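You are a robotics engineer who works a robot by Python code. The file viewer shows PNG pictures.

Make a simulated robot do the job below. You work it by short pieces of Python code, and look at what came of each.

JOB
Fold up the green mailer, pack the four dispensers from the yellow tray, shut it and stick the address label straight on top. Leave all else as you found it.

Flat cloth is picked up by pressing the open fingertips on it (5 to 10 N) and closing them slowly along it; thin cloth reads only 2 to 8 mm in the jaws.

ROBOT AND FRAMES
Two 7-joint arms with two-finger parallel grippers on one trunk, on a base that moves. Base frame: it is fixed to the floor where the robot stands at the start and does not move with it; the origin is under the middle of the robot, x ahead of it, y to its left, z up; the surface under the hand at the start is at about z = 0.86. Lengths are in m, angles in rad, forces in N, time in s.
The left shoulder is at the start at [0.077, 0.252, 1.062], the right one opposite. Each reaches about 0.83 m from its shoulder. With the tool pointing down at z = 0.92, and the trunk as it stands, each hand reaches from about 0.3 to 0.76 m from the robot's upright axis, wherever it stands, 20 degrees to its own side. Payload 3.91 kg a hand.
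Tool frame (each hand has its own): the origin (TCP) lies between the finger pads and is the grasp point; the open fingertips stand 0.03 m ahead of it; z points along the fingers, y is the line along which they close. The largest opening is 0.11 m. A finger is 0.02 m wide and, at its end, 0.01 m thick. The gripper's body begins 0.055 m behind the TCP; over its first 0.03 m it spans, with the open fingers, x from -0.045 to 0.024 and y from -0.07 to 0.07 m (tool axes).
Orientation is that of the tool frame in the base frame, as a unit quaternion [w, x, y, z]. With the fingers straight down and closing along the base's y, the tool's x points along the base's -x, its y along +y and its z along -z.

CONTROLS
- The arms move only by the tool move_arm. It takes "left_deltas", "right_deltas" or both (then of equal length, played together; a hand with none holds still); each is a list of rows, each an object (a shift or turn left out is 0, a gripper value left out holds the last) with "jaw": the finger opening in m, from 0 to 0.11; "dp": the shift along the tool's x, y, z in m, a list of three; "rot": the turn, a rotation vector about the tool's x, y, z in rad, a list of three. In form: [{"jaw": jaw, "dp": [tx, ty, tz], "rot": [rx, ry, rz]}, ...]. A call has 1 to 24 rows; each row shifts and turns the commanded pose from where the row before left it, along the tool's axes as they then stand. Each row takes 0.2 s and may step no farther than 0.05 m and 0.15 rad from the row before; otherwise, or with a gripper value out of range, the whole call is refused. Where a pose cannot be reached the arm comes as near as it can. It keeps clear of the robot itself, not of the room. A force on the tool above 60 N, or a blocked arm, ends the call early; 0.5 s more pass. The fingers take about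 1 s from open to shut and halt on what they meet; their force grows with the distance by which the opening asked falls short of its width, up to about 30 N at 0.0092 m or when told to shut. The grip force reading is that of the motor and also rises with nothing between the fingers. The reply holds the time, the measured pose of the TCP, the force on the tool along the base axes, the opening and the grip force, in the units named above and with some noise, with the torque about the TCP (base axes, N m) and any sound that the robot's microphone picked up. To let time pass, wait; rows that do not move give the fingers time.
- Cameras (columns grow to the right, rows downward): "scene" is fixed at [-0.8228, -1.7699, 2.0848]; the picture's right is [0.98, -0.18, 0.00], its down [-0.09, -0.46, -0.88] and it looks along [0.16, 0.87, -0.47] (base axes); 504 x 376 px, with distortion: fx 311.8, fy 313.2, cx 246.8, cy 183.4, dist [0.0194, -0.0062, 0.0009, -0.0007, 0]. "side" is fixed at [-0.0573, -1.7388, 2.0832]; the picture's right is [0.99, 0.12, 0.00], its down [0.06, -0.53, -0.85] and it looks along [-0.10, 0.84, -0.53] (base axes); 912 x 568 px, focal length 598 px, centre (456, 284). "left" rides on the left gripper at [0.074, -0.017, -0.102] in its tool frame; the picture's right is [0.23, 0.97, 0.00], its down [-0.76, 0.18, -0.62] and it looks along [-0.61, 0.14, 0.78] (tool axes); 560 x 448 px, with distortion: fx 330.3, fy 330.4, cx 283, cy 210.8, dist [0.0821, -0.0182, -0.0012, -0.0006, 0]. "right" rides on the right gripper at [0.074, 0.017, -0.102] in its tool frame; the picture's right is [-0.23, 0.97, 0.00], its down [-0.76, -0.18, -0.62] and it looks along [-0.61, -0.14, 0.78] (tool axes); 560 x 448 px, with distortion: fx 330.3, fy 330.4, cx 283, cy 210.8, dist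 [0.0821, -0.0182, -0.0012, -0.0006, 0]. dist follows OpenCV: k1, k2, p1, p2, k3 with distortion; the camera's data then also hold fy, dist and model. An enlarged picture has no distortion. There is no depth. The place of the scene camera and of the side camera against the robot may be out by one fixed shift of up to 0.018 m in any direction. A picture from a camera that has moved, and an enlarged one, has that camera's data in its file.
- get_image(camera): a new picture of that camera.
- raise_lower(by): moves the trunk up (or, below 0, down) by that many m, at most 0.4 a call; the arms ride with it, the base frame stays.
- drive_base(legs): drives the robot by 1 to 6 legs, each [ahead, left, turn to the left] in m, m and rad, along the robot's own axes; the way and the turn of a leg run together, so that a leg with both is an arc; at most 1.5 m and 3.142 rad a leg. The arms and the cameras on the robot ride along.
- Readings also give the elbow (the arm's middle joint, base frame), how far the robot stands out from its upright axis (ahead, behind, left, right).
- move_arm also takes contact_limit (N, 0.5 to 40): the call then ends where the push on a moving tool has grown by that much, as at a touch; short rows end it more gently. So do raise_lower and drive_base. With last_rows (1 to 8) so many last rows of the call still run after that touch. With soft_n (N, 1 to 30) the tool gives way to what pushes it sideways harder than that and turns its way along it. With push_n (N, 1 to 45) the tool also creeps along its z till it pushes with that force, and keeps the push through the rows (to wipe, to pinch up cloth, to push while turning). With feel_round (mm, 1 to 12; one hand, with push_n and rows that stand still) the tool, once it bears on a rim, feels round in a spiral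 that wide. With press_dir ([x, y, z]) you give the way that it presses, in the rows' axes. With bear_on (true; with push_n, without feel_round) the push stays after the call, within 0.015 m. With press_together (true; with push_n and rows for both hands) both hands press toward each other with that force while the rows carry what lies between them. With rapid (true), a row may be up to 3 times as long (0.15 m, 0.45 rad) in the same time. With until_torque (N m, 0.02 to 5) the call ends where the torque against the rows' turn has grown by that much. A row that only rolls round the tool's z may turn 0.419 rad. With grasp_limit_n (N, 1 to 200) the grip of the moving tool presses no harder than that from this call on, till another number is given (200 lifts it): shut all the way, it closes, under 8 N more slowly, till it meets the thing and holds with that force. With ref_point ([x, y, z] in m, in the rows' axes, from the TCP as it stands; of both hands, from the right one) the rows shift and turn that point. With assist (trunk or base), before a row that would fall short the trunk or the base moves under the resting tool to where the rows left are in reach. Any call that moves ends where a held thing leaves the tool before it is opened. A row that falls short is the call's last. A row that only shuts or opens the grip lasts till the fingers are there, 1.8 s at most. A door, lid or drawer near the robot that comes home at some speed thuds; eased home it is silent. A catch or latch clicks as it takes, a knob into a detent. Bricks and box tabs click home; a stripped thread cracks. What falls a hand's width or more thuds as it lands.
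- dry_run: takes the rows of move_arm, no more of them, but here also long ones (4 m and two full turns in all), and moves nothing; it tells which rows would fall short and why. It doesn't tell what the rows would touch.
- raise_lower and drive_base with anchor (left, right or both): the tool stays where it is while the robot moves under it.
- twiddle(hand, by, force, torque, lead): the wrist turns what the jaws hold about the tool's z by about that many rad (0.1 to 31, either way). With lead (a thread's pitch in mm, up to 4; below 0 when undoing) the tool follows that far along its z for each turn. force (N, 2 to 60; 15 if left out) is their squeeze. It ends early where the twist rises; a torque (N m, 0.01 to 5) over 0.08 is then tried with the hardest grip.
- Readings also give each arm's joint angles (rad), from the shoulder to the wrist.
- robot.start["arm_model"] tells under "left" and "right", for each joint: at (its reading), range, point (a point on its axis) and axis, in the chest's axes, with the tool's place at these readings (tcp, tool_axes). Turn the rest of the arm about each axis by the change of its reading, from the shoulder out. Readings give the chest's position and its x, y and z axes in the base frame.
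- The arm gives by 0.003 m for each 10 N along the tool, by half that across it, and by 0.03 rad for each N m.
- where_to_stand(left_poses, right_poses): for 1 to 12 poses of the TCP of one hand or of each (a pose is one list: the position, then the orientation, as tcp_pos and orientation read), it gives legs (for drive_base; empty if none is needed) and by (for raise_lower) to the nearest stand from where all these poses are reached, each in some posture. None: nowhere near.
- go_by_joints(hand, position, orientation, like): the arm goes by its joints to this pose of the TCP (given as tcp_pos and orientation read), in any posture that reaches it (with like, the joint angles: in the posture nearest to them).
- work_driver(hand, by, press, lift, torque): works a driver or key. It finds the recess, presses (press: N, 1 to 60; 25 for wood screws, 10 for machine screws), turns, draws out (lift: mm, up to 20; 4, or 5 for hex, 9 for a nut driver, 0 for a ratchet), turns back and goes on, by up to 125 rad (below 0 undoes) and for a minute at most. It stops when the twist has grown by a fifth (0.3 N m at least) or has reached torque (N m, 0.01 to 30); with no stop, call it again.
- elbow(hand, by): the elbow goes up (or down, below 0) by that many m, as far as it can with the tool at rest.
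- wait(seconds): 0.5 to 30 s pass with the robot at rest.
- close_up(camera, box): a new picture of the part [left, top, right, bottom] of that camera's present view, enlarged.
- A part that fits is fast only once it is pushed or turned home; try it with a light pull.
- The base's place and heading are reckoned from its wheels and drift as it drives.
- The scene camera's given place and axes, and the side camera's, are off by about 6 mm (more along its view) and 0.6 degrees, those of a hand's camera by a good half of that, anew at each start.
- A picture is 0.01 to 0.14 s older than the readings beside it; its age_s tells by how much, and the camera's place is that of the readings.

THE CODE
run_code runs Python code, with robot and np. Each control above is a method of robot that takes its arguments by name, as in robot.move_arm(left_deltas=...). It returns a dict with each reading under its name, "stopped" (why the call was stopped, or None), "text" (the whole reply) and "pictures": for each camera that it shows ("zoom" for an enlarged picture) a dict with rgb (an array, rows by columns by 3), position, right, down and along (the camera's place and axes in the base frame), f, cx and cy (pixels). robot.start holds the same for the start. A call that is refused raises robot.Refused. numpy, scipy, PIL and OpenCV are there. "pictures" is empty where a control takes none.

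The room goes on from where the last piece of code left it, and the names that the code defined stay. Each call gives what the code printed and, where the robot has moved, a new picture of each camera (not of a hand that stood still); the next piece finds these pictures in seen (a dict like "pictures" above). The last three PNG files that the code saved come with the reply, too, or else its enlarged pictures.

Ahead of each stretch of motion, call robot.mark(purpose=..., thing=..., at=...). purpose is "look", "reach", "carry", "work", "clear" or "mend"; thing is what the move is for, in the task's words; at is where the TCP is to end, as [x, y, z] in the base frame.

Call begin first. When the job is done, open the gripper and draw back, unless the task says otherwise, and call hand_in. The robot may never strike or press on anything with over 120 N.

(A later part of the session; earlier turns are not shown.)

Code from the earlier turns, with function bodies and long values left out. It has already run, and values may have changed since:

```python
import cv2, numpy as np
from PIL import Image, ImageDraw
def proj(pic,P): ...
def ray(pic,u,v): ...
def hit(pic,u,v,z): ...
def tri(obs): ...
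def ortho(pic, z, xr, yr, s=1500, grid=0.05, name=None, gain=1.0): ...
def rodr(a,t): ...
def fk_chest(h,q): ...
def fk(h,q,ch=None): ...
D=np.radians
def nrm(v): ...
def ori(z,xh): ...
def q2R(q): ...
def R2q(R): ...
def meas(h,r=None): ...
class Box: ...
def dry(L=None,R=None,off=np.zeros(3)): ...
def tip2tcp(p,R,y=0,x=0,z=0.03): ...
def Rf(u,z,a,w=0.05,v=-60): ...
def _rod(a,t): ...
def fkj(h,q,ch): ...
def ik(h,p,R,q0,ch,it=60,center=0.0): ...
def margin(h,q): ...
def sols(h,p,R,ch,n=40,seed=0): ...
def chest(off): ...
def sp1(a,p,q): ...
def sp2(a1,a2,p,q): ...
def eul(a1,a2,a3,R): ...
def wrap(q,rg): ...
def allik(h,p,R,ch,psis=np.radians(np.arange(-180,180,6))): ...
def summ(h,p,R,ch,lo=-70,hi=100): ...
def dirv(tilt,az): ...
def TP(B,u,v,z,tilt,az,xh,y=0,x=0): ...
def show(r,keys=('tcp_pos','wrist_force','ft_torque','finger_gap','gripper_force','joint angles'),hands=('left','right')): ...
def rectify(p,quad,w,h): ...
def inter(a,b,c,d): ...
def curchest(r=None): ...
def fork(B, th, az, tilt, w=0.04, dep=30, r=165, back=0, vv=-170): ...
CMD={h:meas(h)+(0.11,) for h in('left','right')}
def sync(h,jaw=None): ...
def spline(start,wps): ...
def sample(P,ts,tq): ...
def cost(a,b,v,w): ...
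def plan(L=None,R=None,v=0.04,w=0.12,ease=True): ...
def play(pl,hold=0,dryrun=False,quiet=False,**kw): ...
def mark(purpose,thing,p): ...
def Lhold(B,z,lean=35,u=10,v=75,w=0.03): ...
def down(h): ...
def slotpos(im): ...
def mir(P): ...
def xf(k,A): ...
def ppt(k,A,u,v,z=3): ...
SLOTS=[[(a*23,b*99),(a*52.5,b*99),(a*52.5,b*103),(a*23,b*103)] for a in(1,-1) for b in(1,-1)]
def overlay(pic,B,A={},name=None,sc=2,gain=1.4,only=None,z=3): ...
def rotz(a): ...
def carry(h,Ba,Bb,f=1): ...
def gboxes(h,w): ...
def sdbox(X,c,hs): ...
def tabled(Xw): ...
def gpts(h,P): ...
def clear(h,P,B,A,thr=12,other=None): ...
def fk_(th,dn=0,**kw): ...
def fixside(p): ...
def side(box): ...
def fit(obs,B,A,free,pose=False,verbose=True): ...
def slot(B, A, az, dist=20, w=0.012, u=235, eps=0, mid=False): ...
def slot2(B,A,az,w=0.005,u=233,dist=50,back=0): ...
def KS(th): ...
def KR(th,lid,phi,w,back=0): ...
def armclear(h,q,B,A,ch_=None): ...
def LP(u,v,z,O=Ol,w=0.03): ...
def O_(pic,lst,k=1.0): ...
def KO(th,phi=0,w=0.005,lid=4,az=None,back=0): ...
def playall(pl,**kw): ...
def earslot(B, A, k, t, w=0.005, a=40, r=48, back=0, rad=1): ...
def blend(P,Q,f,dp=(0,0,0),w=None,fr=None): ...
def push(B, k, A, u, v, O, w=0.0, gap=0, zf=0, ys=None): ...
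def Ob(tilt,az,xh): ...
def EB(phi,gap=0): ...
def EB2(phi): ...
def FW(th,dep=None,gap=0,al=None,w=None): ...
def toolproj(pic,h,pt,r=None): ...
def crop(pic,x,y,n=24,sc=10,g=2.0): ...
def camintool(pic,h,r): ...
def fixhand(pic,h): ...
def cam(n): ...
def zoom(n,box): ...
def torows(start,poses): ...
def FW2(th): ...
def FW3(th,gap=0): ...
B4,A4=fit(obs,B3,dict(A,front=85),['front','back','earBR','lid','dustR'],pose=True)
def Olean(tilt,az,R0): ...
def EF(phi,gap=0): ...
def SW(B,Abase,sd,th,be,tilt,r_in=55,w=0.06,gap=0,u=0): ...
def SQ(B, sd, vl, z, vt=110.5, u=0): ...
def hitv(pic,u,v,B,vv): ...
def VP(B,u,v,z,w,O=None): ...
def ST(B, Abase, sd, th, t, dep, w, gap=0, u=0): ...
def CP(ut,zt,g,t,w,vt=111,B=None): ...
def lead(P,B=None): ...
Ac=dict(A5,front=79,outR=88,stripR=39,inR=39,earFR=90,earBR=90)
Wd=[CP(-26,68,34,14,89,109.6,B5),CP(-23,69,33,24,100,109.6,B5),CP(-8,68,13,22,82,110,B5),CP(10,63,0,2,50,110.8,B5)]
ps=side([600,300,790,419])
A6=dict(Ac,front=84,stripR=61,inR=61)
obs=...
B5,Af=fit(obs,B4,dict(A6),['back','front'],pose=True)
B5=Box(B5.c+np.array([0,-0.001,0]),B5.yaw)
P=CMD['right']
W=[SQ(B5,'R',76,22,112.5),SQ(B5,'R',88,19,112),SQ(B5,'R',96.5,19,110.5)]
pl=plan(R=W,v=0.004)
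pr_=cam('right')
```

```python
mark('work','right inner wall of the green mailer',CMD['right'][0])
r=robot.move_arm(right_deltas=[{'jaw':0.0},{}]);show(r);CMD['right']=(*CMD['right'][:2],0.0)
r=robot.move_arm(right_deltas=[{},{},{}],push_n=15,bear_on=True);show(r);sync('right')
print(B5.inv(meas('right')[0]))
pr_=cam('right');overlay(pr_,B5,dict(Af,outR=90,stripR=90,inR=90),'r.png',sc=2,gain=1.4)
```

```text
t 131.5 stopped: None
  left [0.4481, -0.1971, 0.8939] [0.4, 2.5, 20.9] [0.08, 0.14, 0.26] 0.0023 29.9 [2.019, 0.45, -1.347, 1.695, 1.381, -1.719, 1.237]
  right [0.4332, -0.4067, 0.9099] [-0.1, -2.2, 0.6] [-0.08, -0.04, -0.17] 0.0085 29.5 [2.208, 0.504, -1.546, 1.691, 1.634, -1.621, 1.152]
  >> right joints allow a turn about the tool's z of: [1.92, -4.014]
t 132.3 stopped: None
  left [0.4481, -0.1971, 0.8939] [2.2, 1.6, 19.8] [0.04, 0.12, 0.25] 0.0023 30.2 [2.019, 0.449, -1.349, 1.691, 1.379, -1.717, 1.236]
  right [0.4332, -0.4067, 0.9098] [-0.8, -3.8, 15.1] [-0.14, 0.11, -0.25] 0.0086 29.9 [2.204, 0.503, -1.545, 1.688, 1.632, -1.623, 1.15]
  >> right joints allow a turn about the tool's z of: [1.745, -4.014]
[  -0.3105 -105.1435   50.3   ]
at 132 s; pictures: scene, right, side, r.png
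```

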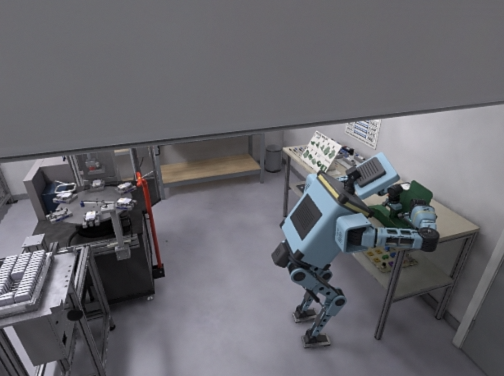

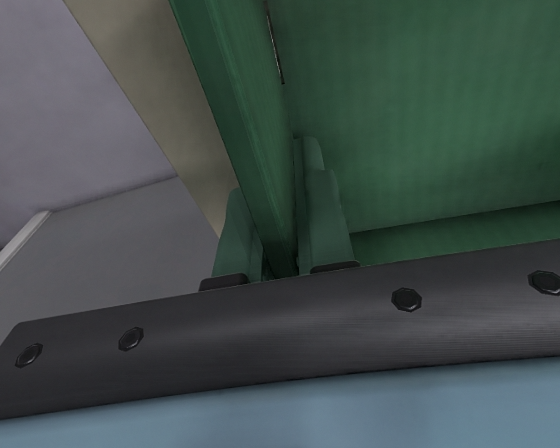

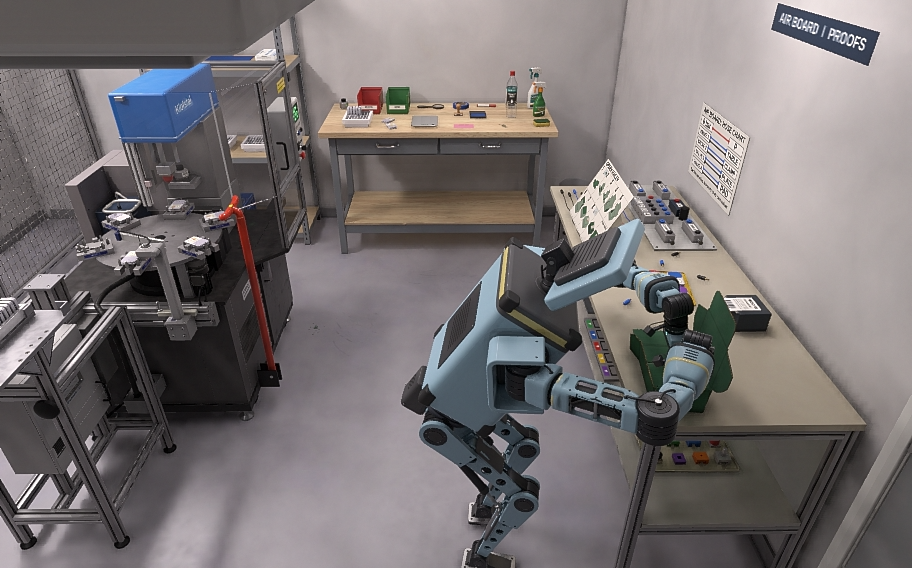

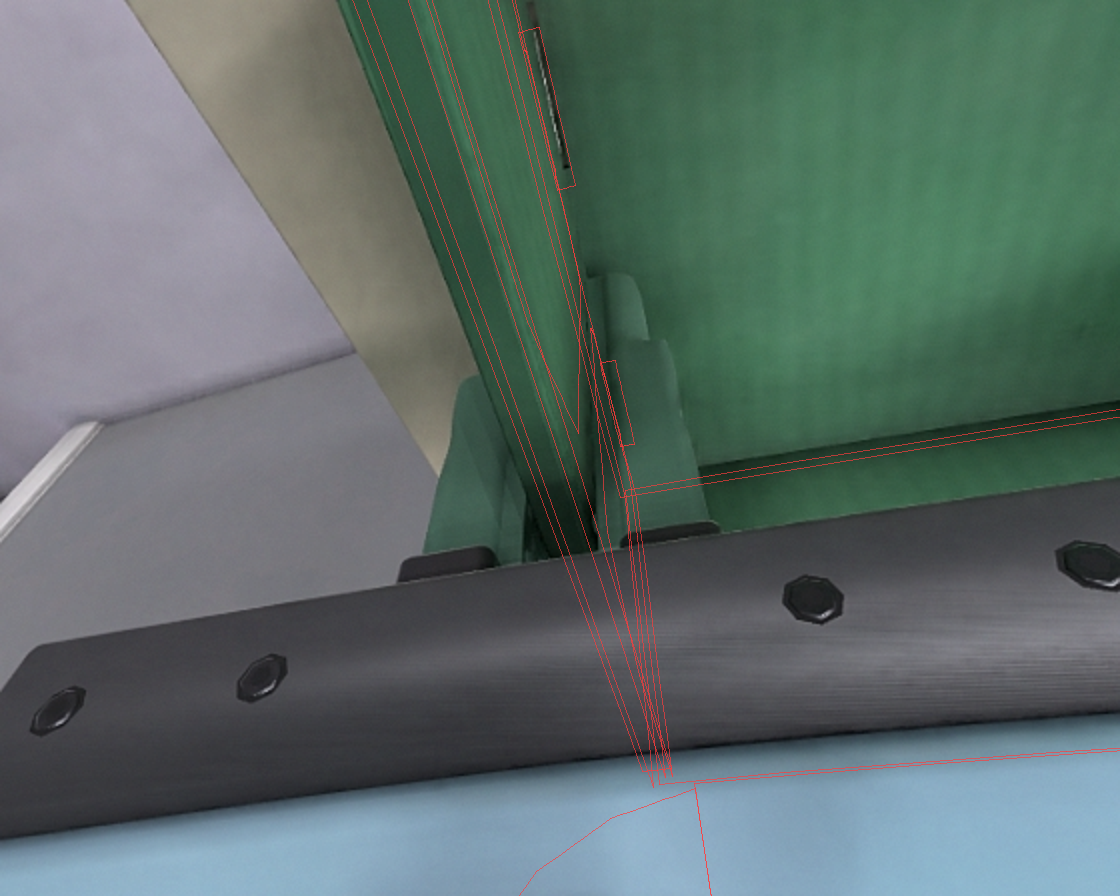

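```python
print(r['text'])
z1=zoom('right',[235,0,345,88]);Image.fromarray(np.clip(z1['rgb']*1.8,0,255).astype(np.uint8)).resize((1120,896),Image.BICUBIC).save('z1.png')
z2=side([670,370,740,414]);overlay(z2,B5,dict(Af,outR=90,stripR=90,inR=90),'z2.png',sc=1.5,gain=2.2)
Image.fromarray(np.clip(z2['rgb']*2.5,0,255).astype(np.uint8)).resize((1368,852),Image.BICUBIC).save('z3.png')
```

```text
time_s: 132.3
left_tcp_pos: [0.4481, -0.1971, 0.8939]
left_orientation: [0.056, -0.014, 0.998, 0.001]
left_wrist_force: [2.2, 1.6, 19.8]
left_mean force: [2.22, 1.93, 19.66]
left_still pressing with: 20
left_ft_torque: [0.04, 0.12, 0.25]
left_finger_gap: 0.0023
left_gripper_force: 30.2
left_joint angles: [2.019, 0.449, -1.349, 1.691, 1.379, -1.717, 1.236]
left_elbow: [0.2957, 0.0754, 1.0259]
right_tcp_pos: [0.4332, -0.4067, 0.9098]
right_orientation: [0.003, -0.018, 1.0, -0.001]
right_wrist_force: [-0.8, -3.8, 15.1]
right_mean force: [-1.62, -3.7, 10.6]
right_still pressing with: 15
right_ft_torque: [-0.14, 0.11, -0.25]
right_finger_gap: 0.0086
right_gripper_force: 29.9
right_joint angles: [2.204, 0.503, -1.545, 1.688, 1.632, -1.623, 1.15]
right_elbow: [0.2906, -0.6782, 1.0814]
right joints allow a turn about the tool's z of: [1.745, -4.014]
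trunk travel left (down, up): [-0.32, 0.194]
robot x, y, heading: [-0.092, -0.2935, 0.003]
stands out: [0.577, 0.313, 0.439, 0.45]
chest position: [-0.033, -0.2936, 1.0699]
chest axes: [[0.8449, -0.0007, -0.5349], [0.0009, 1.0, 0.0002], [0.5349, -0.0006, 0.8449]]
at 132 s; pictures: z1.png, z2.png, z3.png
```

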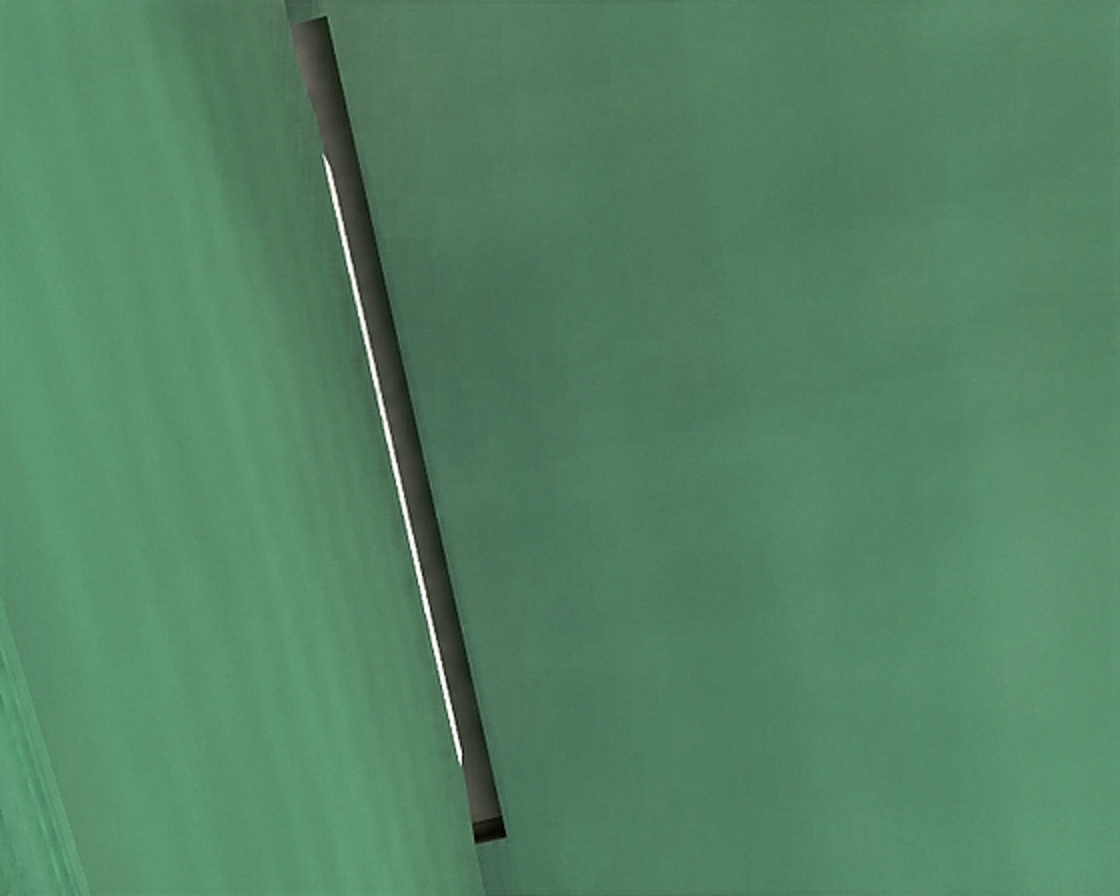

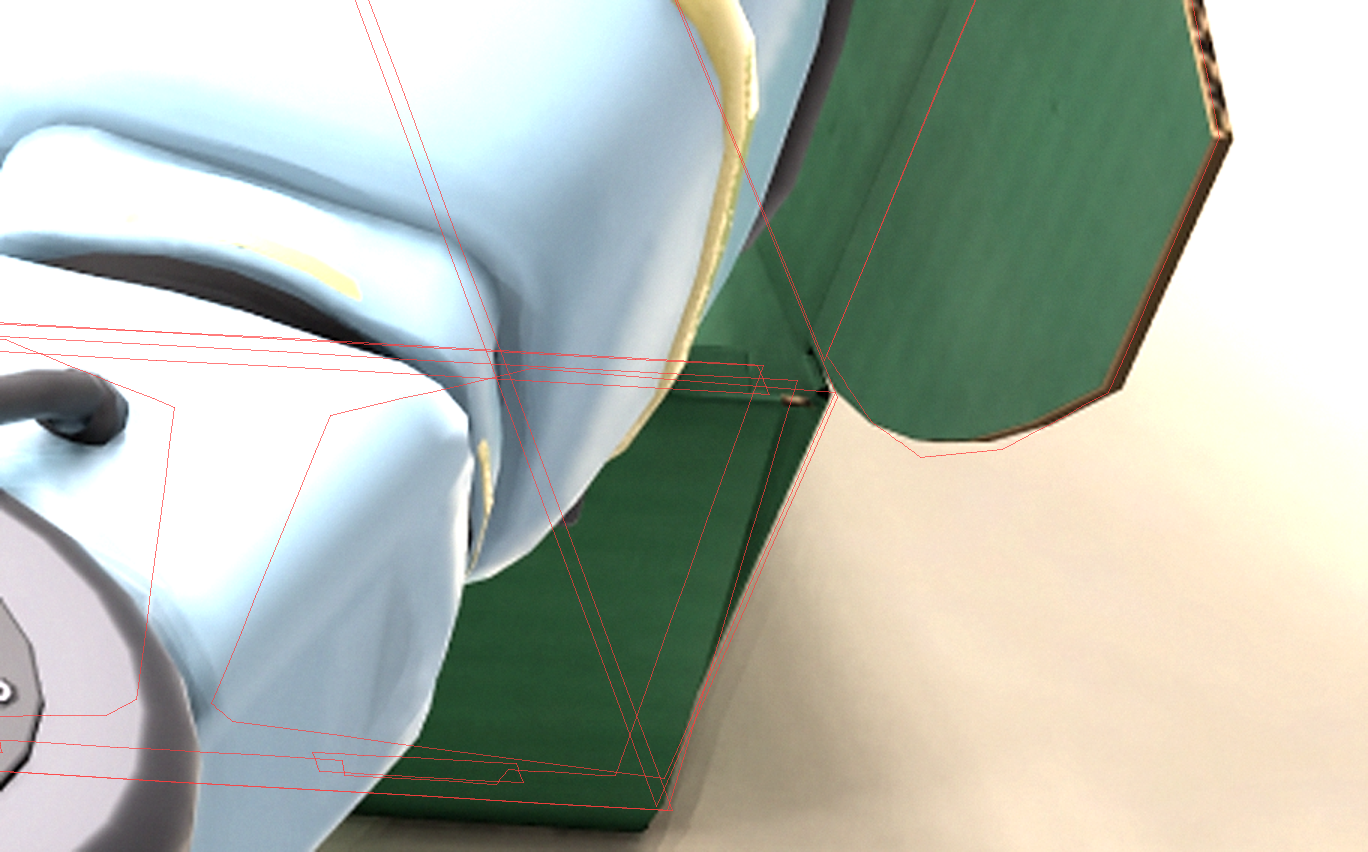

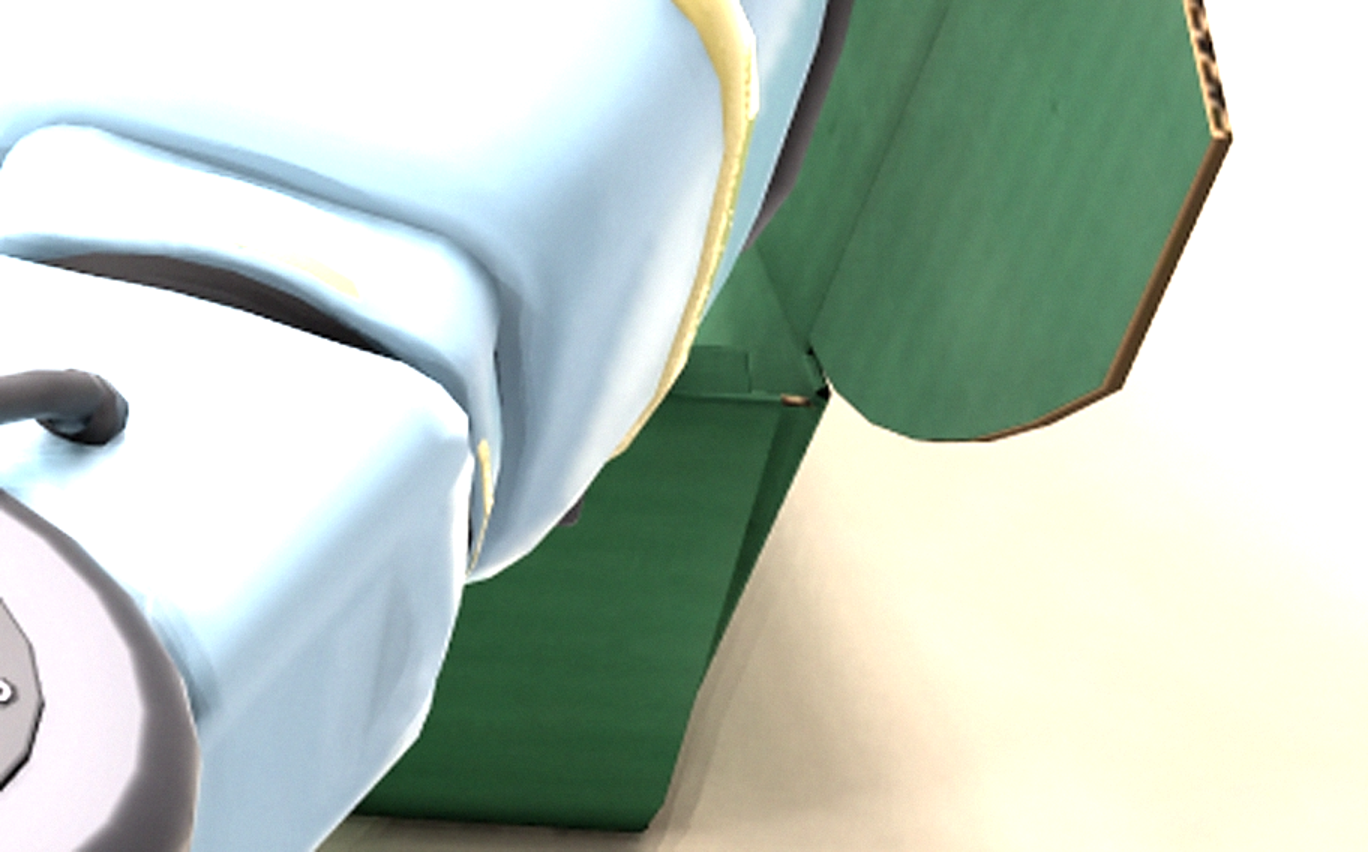

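```python
mark('work','right inner wall of the green mailer',CMD['right'][0]-np.array([0,0,0.016]))
r=robot.move_arm(right_deltas=[{'jaw':0.0},{},{},{},{},{}],push_n=30,grasp_limit_n=9,bear_on=True);show(r);sync('right')
print(B5.inv(meas('right')[0]))
z1=zoom('right',[225,0,365,112]);Image.fromarray(np.clip(z1['rgb']*1.8,0,255).astype(np.uint8)).resize((1120,896),Image.BICUBIC).save('z1.png')
```

```text
t 133.9 stopped: None
  left [0.448, -0.1971, 0.8939] [3.7, 1.6, 19.3] [0.07, 0.27, 0.25] 0.0023 30.7 [2.019, 0.449, -1.349, 1.691, 1.379, -1.717, 1.236]
  right [0.4338, -0.4071, 0.8935] [0.3, -4.8, 27.7] [-0.26, 0.2, -0.19] 0.0091 8.4 [2.175, 0.504, -1.553, 1.688, 1.606, -1.602, 1.147]
  >> right joints allow a turn about the tool's z of: [1.745, -4.014]
[   0.2721 -105.5684   34.    ]
at 134 s; pictures: scene, right, side, z1.png
```

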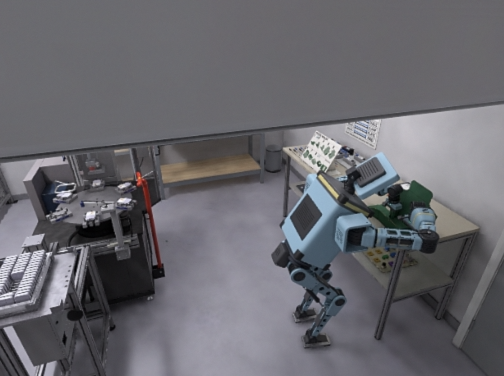

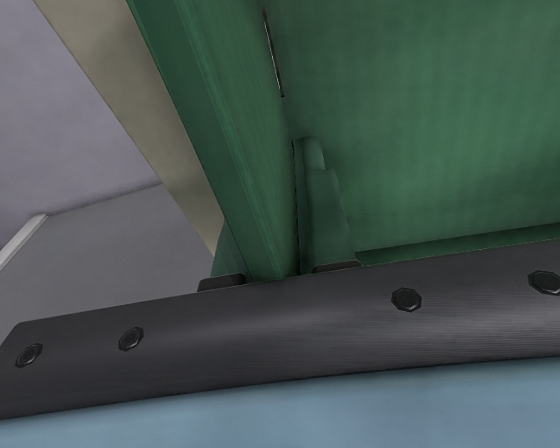

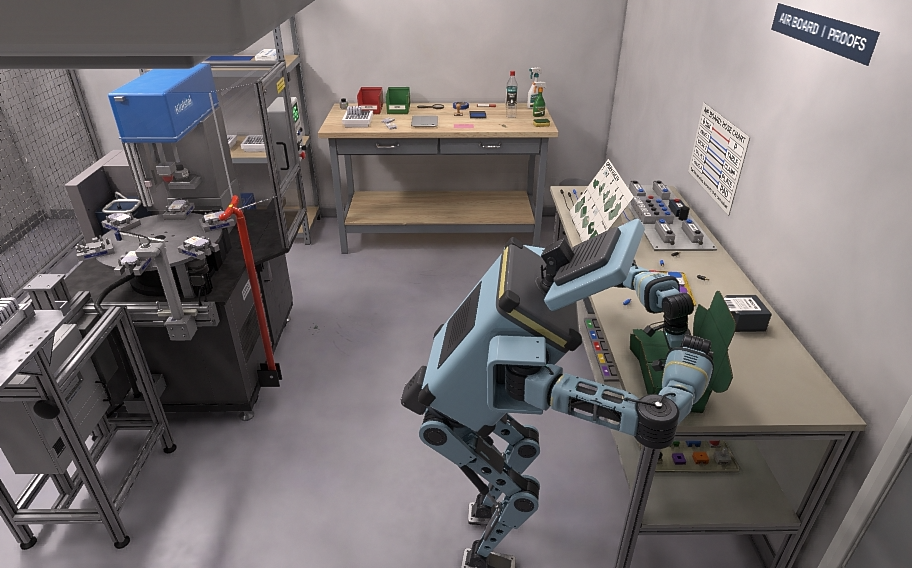

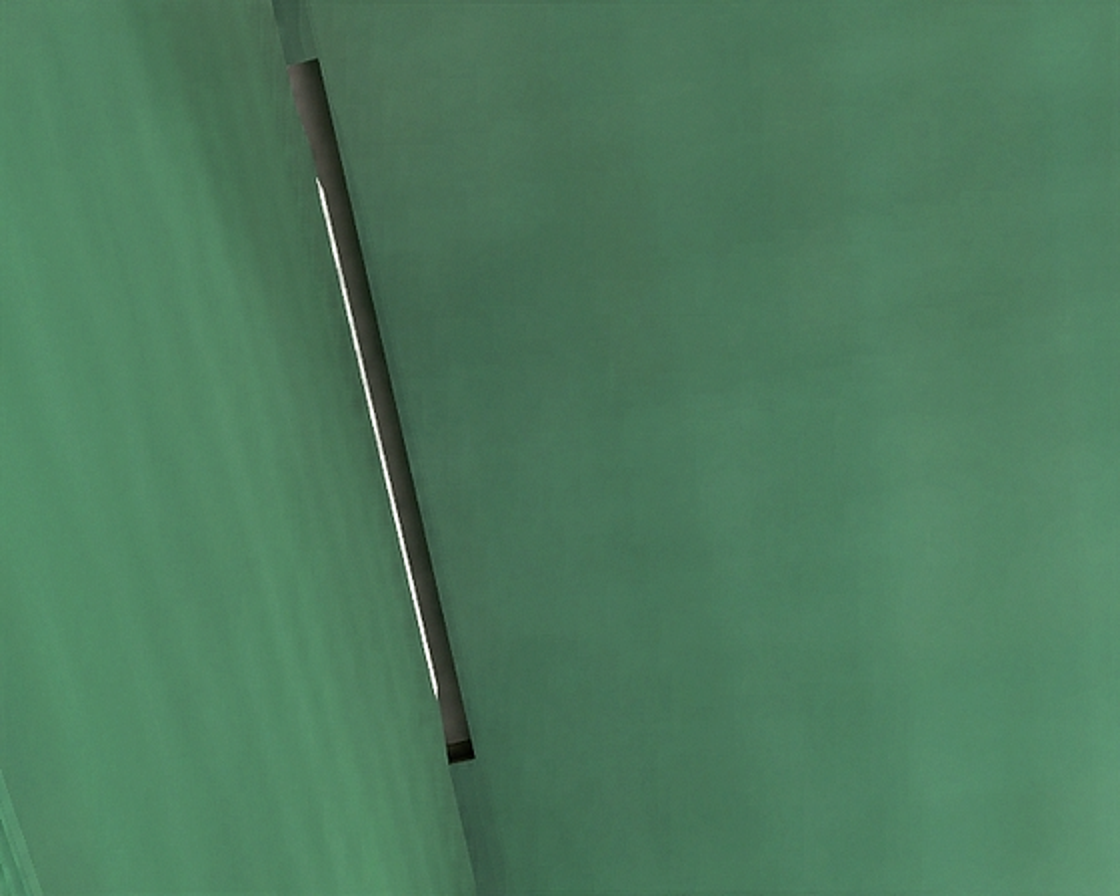

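```python
print(SLOTS, z1['rgb'].shape, B5.inv(z1['position']))
k=z1['rgb'].shape[1]/1120
def H(px,z): return B5.inv(hit(z1,(px[0]+.5)*k-.5,(px[1]+.5)*k-.5,B5.c[2]+z/1000)).round(1)
for n,px in dict(slot_near_in=(318,59),slot_far_in=(475,758),slot_far_bottom=(471,740),white_near=(317,178),white_far=(437,697),wall_a=(272,0),wall_b=(478,890),wall_c=(289,66),wall_d=(449,764)).items(): print(n,[tuple(H(px,z)[:2]) for z in (0,3,6,9)])
pr_=cam('right');overlay(pr_,B5,dict(Af,outR=90,stripR=90,inR=90),'r.png',sc=2,gain=1.6)
z2=side([670,370,740,414]);overlay(z2,B5,dict(Af,outR=90,stripR=90,inR=90),'z2.png',sc=1.5,gain=2.2,z=0)
pl_=cam('left');overlay(pl_,B5,dict(Af,outR=90,stripR=90,inR=90),'l.png',sc=2,gain=1.6)
```

```text
[[(23, 99), (52.5, 99), (52.5, 103), (23, 103)], [(23, -99), (52.5, -99), (52.5, -103), (23, -103)], [(-23, 99), (-52.5, 99), (-52.5, 103), (-23, 103)], [(-23, -99), (-52.5, -99), (-52.5, -103), (-23, -103)]] (445, 560, 3) [-72.2088 -89.6364 130.5716]
slot_near_in [(np.float64(-55.9), np.float64(-99.4)), (np.float64(-56.3), np.float64(-99.2)), (np.float64(-56.7), np.float64(-99.0)), (np.float64(-57.0), np.float64(-98.7))]
slot_far_in [(np.float64(-25.4), np.float64(-99.8)), (np.float64(-26.4), np.float64(-99.5)), (np.float64(-27.5), np.float64(-99.3)), (np.float64(-28.6), np.float64(-99.1))]
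slot_far_bottom [(np.float64(-26.3), np.float64(-99.7)), (np.float64(-27.3), np.float64(-99.5)), (np.float64(-28.4), np.float64(-99.3)), (np.float64(-29.4), np.float64(-99.1))]
white_near [(np.float64(-51.6), np.float64(-100.6)), (np.float64(-52.1), np.float64(-100.4)), (np.float64(-52.6), np.float64(-100.1)), (np.float64(-53.0), np.float64(-99.9))]
white_far [(np.float64(-28.7), np.float64(-100.9)), (np.float64(-29.7), np.float64(-100.6)), (np.float64(-30.7), np.float64(-100.4)), (np.float64(-31.7), np.float64(-100.1))]
wall_a [(np.float64(-58.4), np.float64(-100.7)), (np.float64(-58.7), np.float64(-100.5)), (np.float64(-59.1), np.float64(-100.2)), (np.float64(-59.4), np.float64(-100.0))]
wall_b [(np.float64(-18.7), np.float64(-101.2)), (np.float64(-20.0), np.float64(-100.9)), (np.float64(-21.2), np.float64(-100.6)), (np.float64(-22.4), np.float64(-100.4))]
wall_c [(np.float64(-56.0), np.float64(-100.7)), (np.float64(-56.3), np.float64(-100.4)), (np.float64(-56.7), np.float64(-100.2)), (np.float64(-57.1), np.float64(-99.9))]
wall_d [(np.float64(-25.4), np.float64(-101.1)), (np.float64(-26.5), np.float64(-100.8)), (np.float64(-27.5), np.float64(-100.6)), (np.float64(-28.6), np.float64(-100.3))]
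at 134 s; pictures: r.png, z2.png, l.png
```

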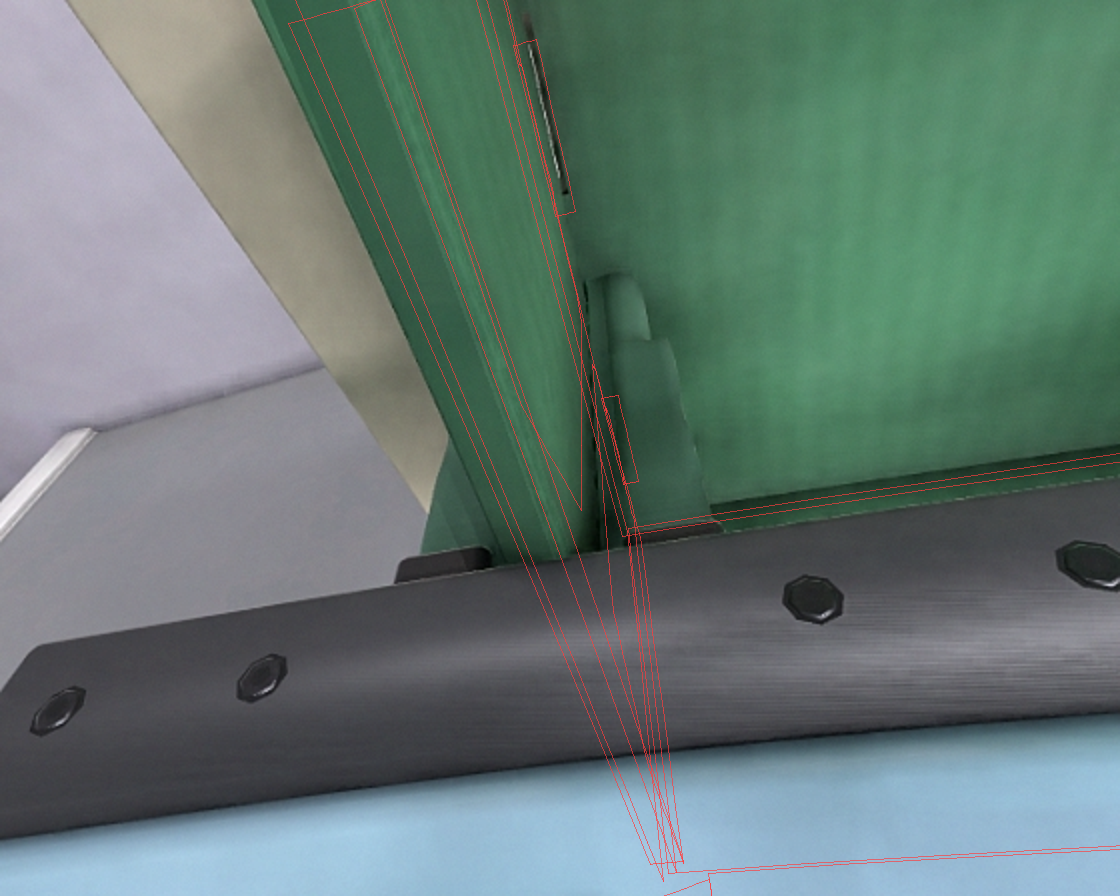

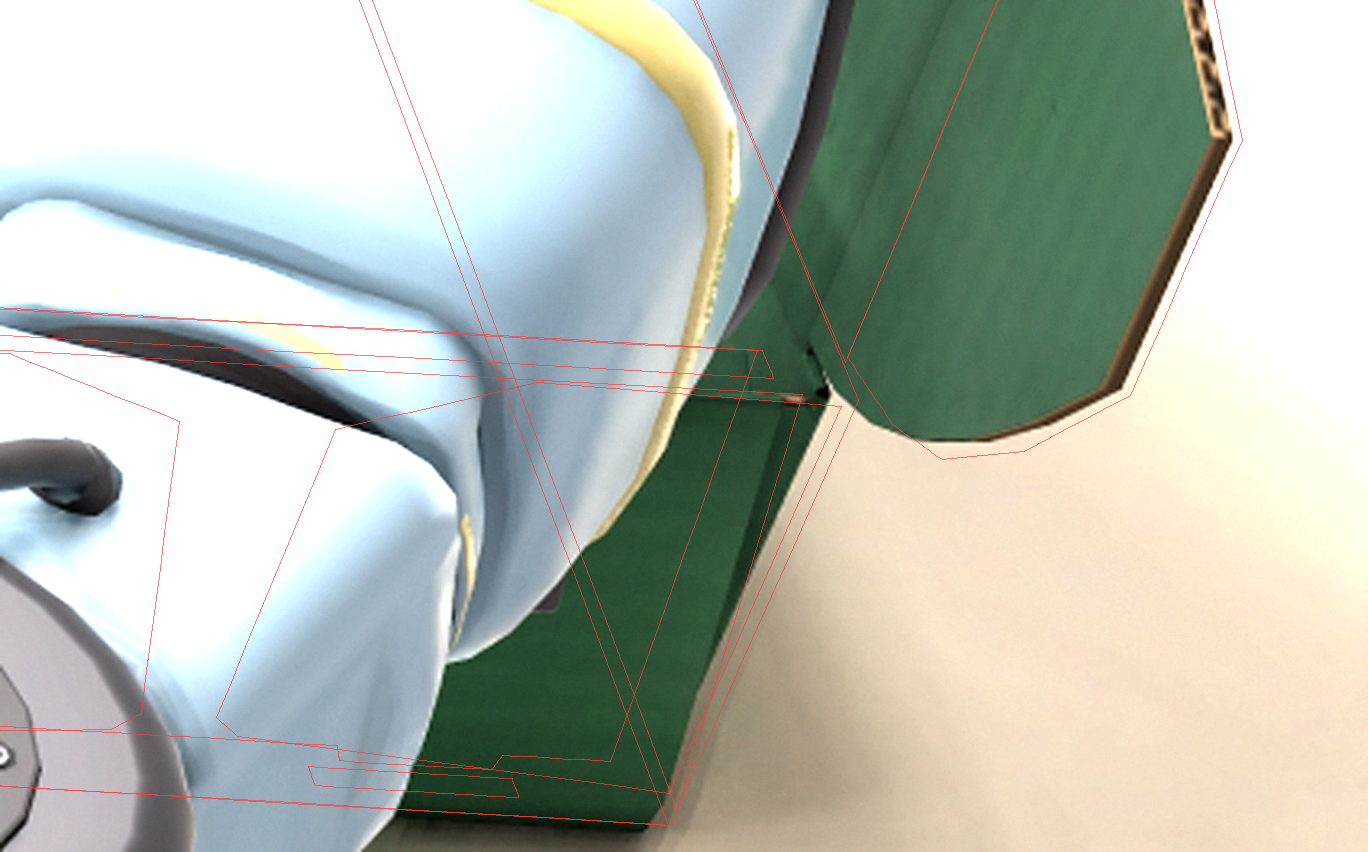

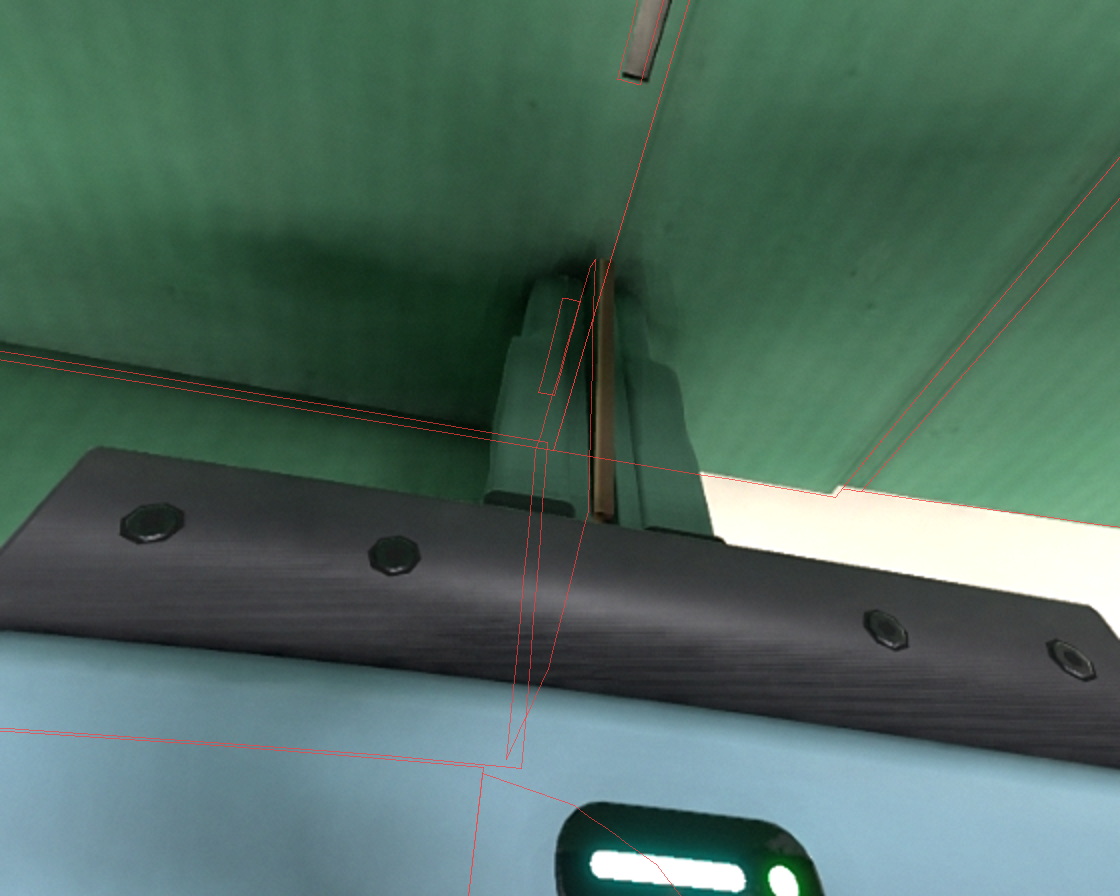

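```python
p0,R0=meas('right')
tip=p0+R0@np.array([0,0,0.03])
R1=R0@_rod(np.array([0,1.,0]),D(-15))
P1=(tip2tcp(tip+np.array([0.003,0,0.0115]),R1),R1,0.0)
print(clear('right',(P1[0],P1[1],0.009),B5,dict(Af,outR=90,stripR=90,inR=90),other=CMD['left']))
mark('work','top of the right inner wall',P1[0])
pl=plan(R=[blend((p0,R0,0.0),P1,0.4,dp=(0,0,0.004)),P1],v=0.01,w=0.09)
r=play(pl,grasp_limit_n=5)
r=robot.move_arm(right_deltas=[{},{},{},{},{}],push_n=30,press_dir=down('right'),bear_on=True);show(r);sync('right')
p,R=meas('right');print(B5.inv(p+R@np.array([0.024,0,-0.055])),B5.inv(p+R@np.array([0.01,0,0.03])))
pr_=cam('right');overlay(pr_,B5,dict(Af,outR=90,stripR=90,inR=90),'r.png',sc=2,gain=1.6)
```

```text
f+/base 10, f-/base 10, f+/earFR 1, f-/earFR 5, body/earFR 7, f+/earBR 1, f-/earBR 5, f+/outR 4, f-/outR 2, body/outR 4, f+/stripR -2, f-/stripR 2, body/stripR 4, f+/inR -2, f-/inR 8, body/inR 4
t 135.1 stopped: None
  left [0.4483, -0.1992, 0.8929] [-2.2, 0.3, 19.4] [0.1, 0.13, -0.1] 0.0023 29.8 [2.019, 0.449, -1.349, 1.695, 1.381, -1.717, 1.225]
  right [0.431, -0.408, 0.8954] [9.7, -2.8, 14.6] [-0.26, 1.5, -0.37] 0.0096 6.6 [2.189, 0.564, -1.564, 1.878, 1.408, -1.529, 1.286]
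  >> right joints allow a turn about the tool's z of: [1.745, -4.363]
  err right [ 2.  -0.6 -8.5] [-0.1  2.6 -0.6]
t 136.3 stopped: None
  left [0.4483, -0.1992, 0.8929] [0.1, -0.3, 20.2] [0.04, 0.18, -0.06] 0.0023 29.9 [2.019, 0.449, -1.349, 1.693, 1.381, -1.716, 1.225]
  right [0.431, -0.4078, 0.8951] [9.8, -4.4, 30.5] [-0.36, 1.4, -0.37] 0.0097 6.1 [2.183, 0.565, -1.564, 1.883, 1.395, -1.525, 1.292]
  >> right joints allow a turn about the tool's z of: [1.745, -4.363]
[ -38.7707 -105.5759   83.4444] [  -5.2467 -106.1534    4.092 ]
at 136 s; pictures: scene, right, side, r.png
```

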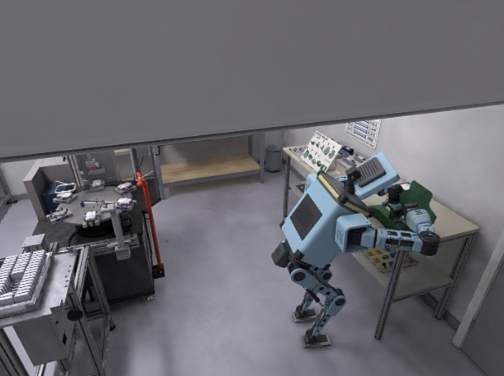

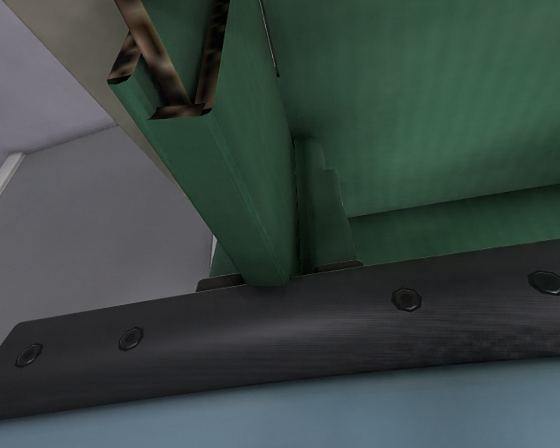

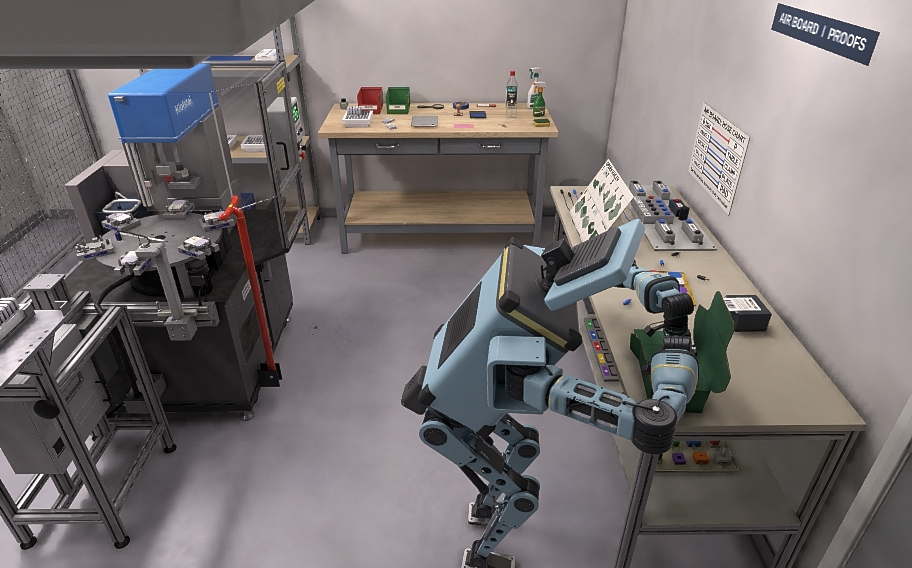

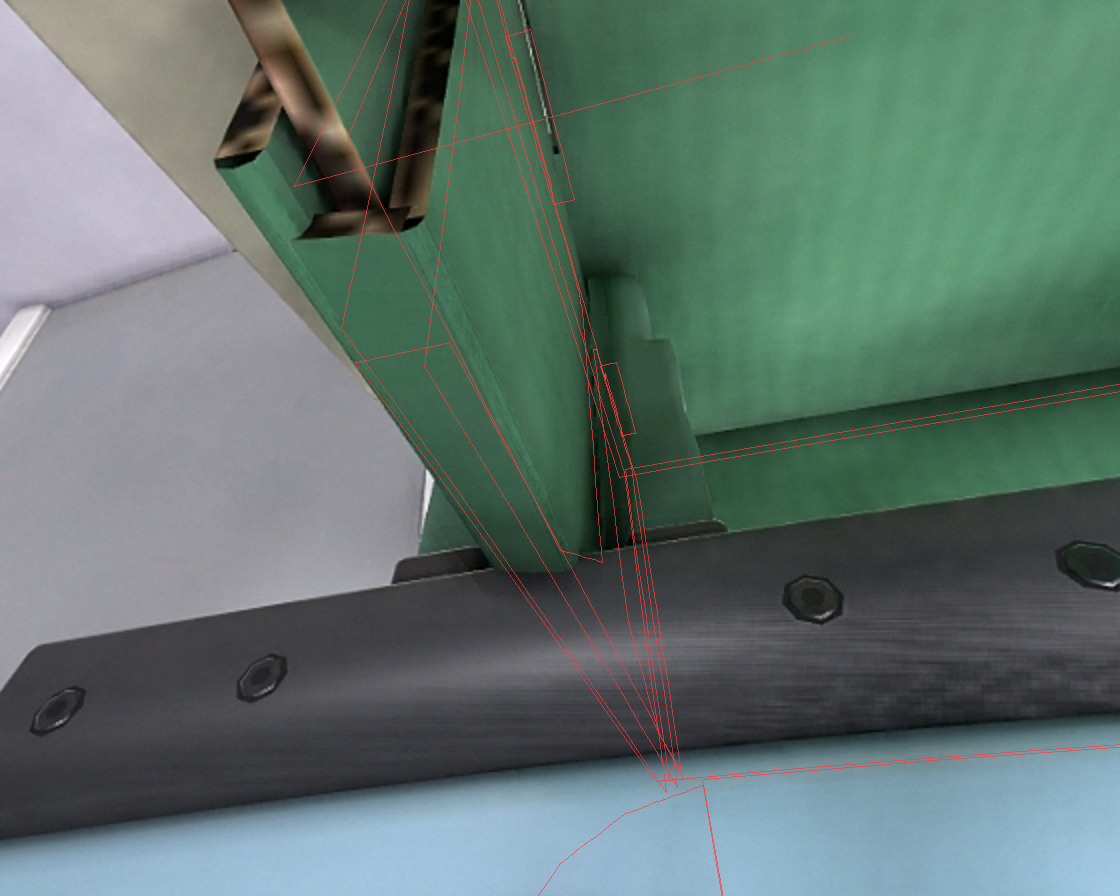

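```python
print(r['text'][-600:])
z1=zoom('right',[90,0,310,176]);Image.fromarray(np.clip(z1['rgb']*1.8,0,255).astype(np.uint8)).resize((1120,896),Image.BICUBIC).save('z1.png')
z3=zoom('right',[225,0,335,88]);Image.fromarray(np.clip(z3['rgb']*1.8,0,255).astype(np.uint8)).resize((1120,896),Image.BICUBIC).save('z3.png')
ps=side([600,300,790,419]);overlay(ps,B5,dict(Af,outR=90,stripR=90,inR=90),'s.png',sc=1.5,gain=1.8)
```

```text
0.5]
right_mean force: [9.51, -4.58, 26.48]
right_still pressing with: 30
right_ft_torque: [-0.36, 1.4, -0.37]
right_finger_gap: 0.0097
right_gripper_force: 6.1
right_joint angles: [2.183, 0.565, -1.564, 1.883, 1.395, -1.525, 1.292]
right_elbow: [0.2831, -0.6983, 1.0713]
right joints allow a turn about the tool's z of: [1.745, -4.363]
trunk travel left (down, up): [-0.321, 0.193]
robot x, y, heading: [-0.092, -0.2935, 0.005]
stands out: [0.577, 0.313, 0.438, 0.465]
chest position: [-0.0316, -0.293, 1.0689]
chest axes: [[0.8448, -0.0006, -0.535], [0.0009, 1.0, 0.0002], [0.535, -0.0007, 0.8448]]
at 136 s; pictures: z1.png, z3.png, s.png
```

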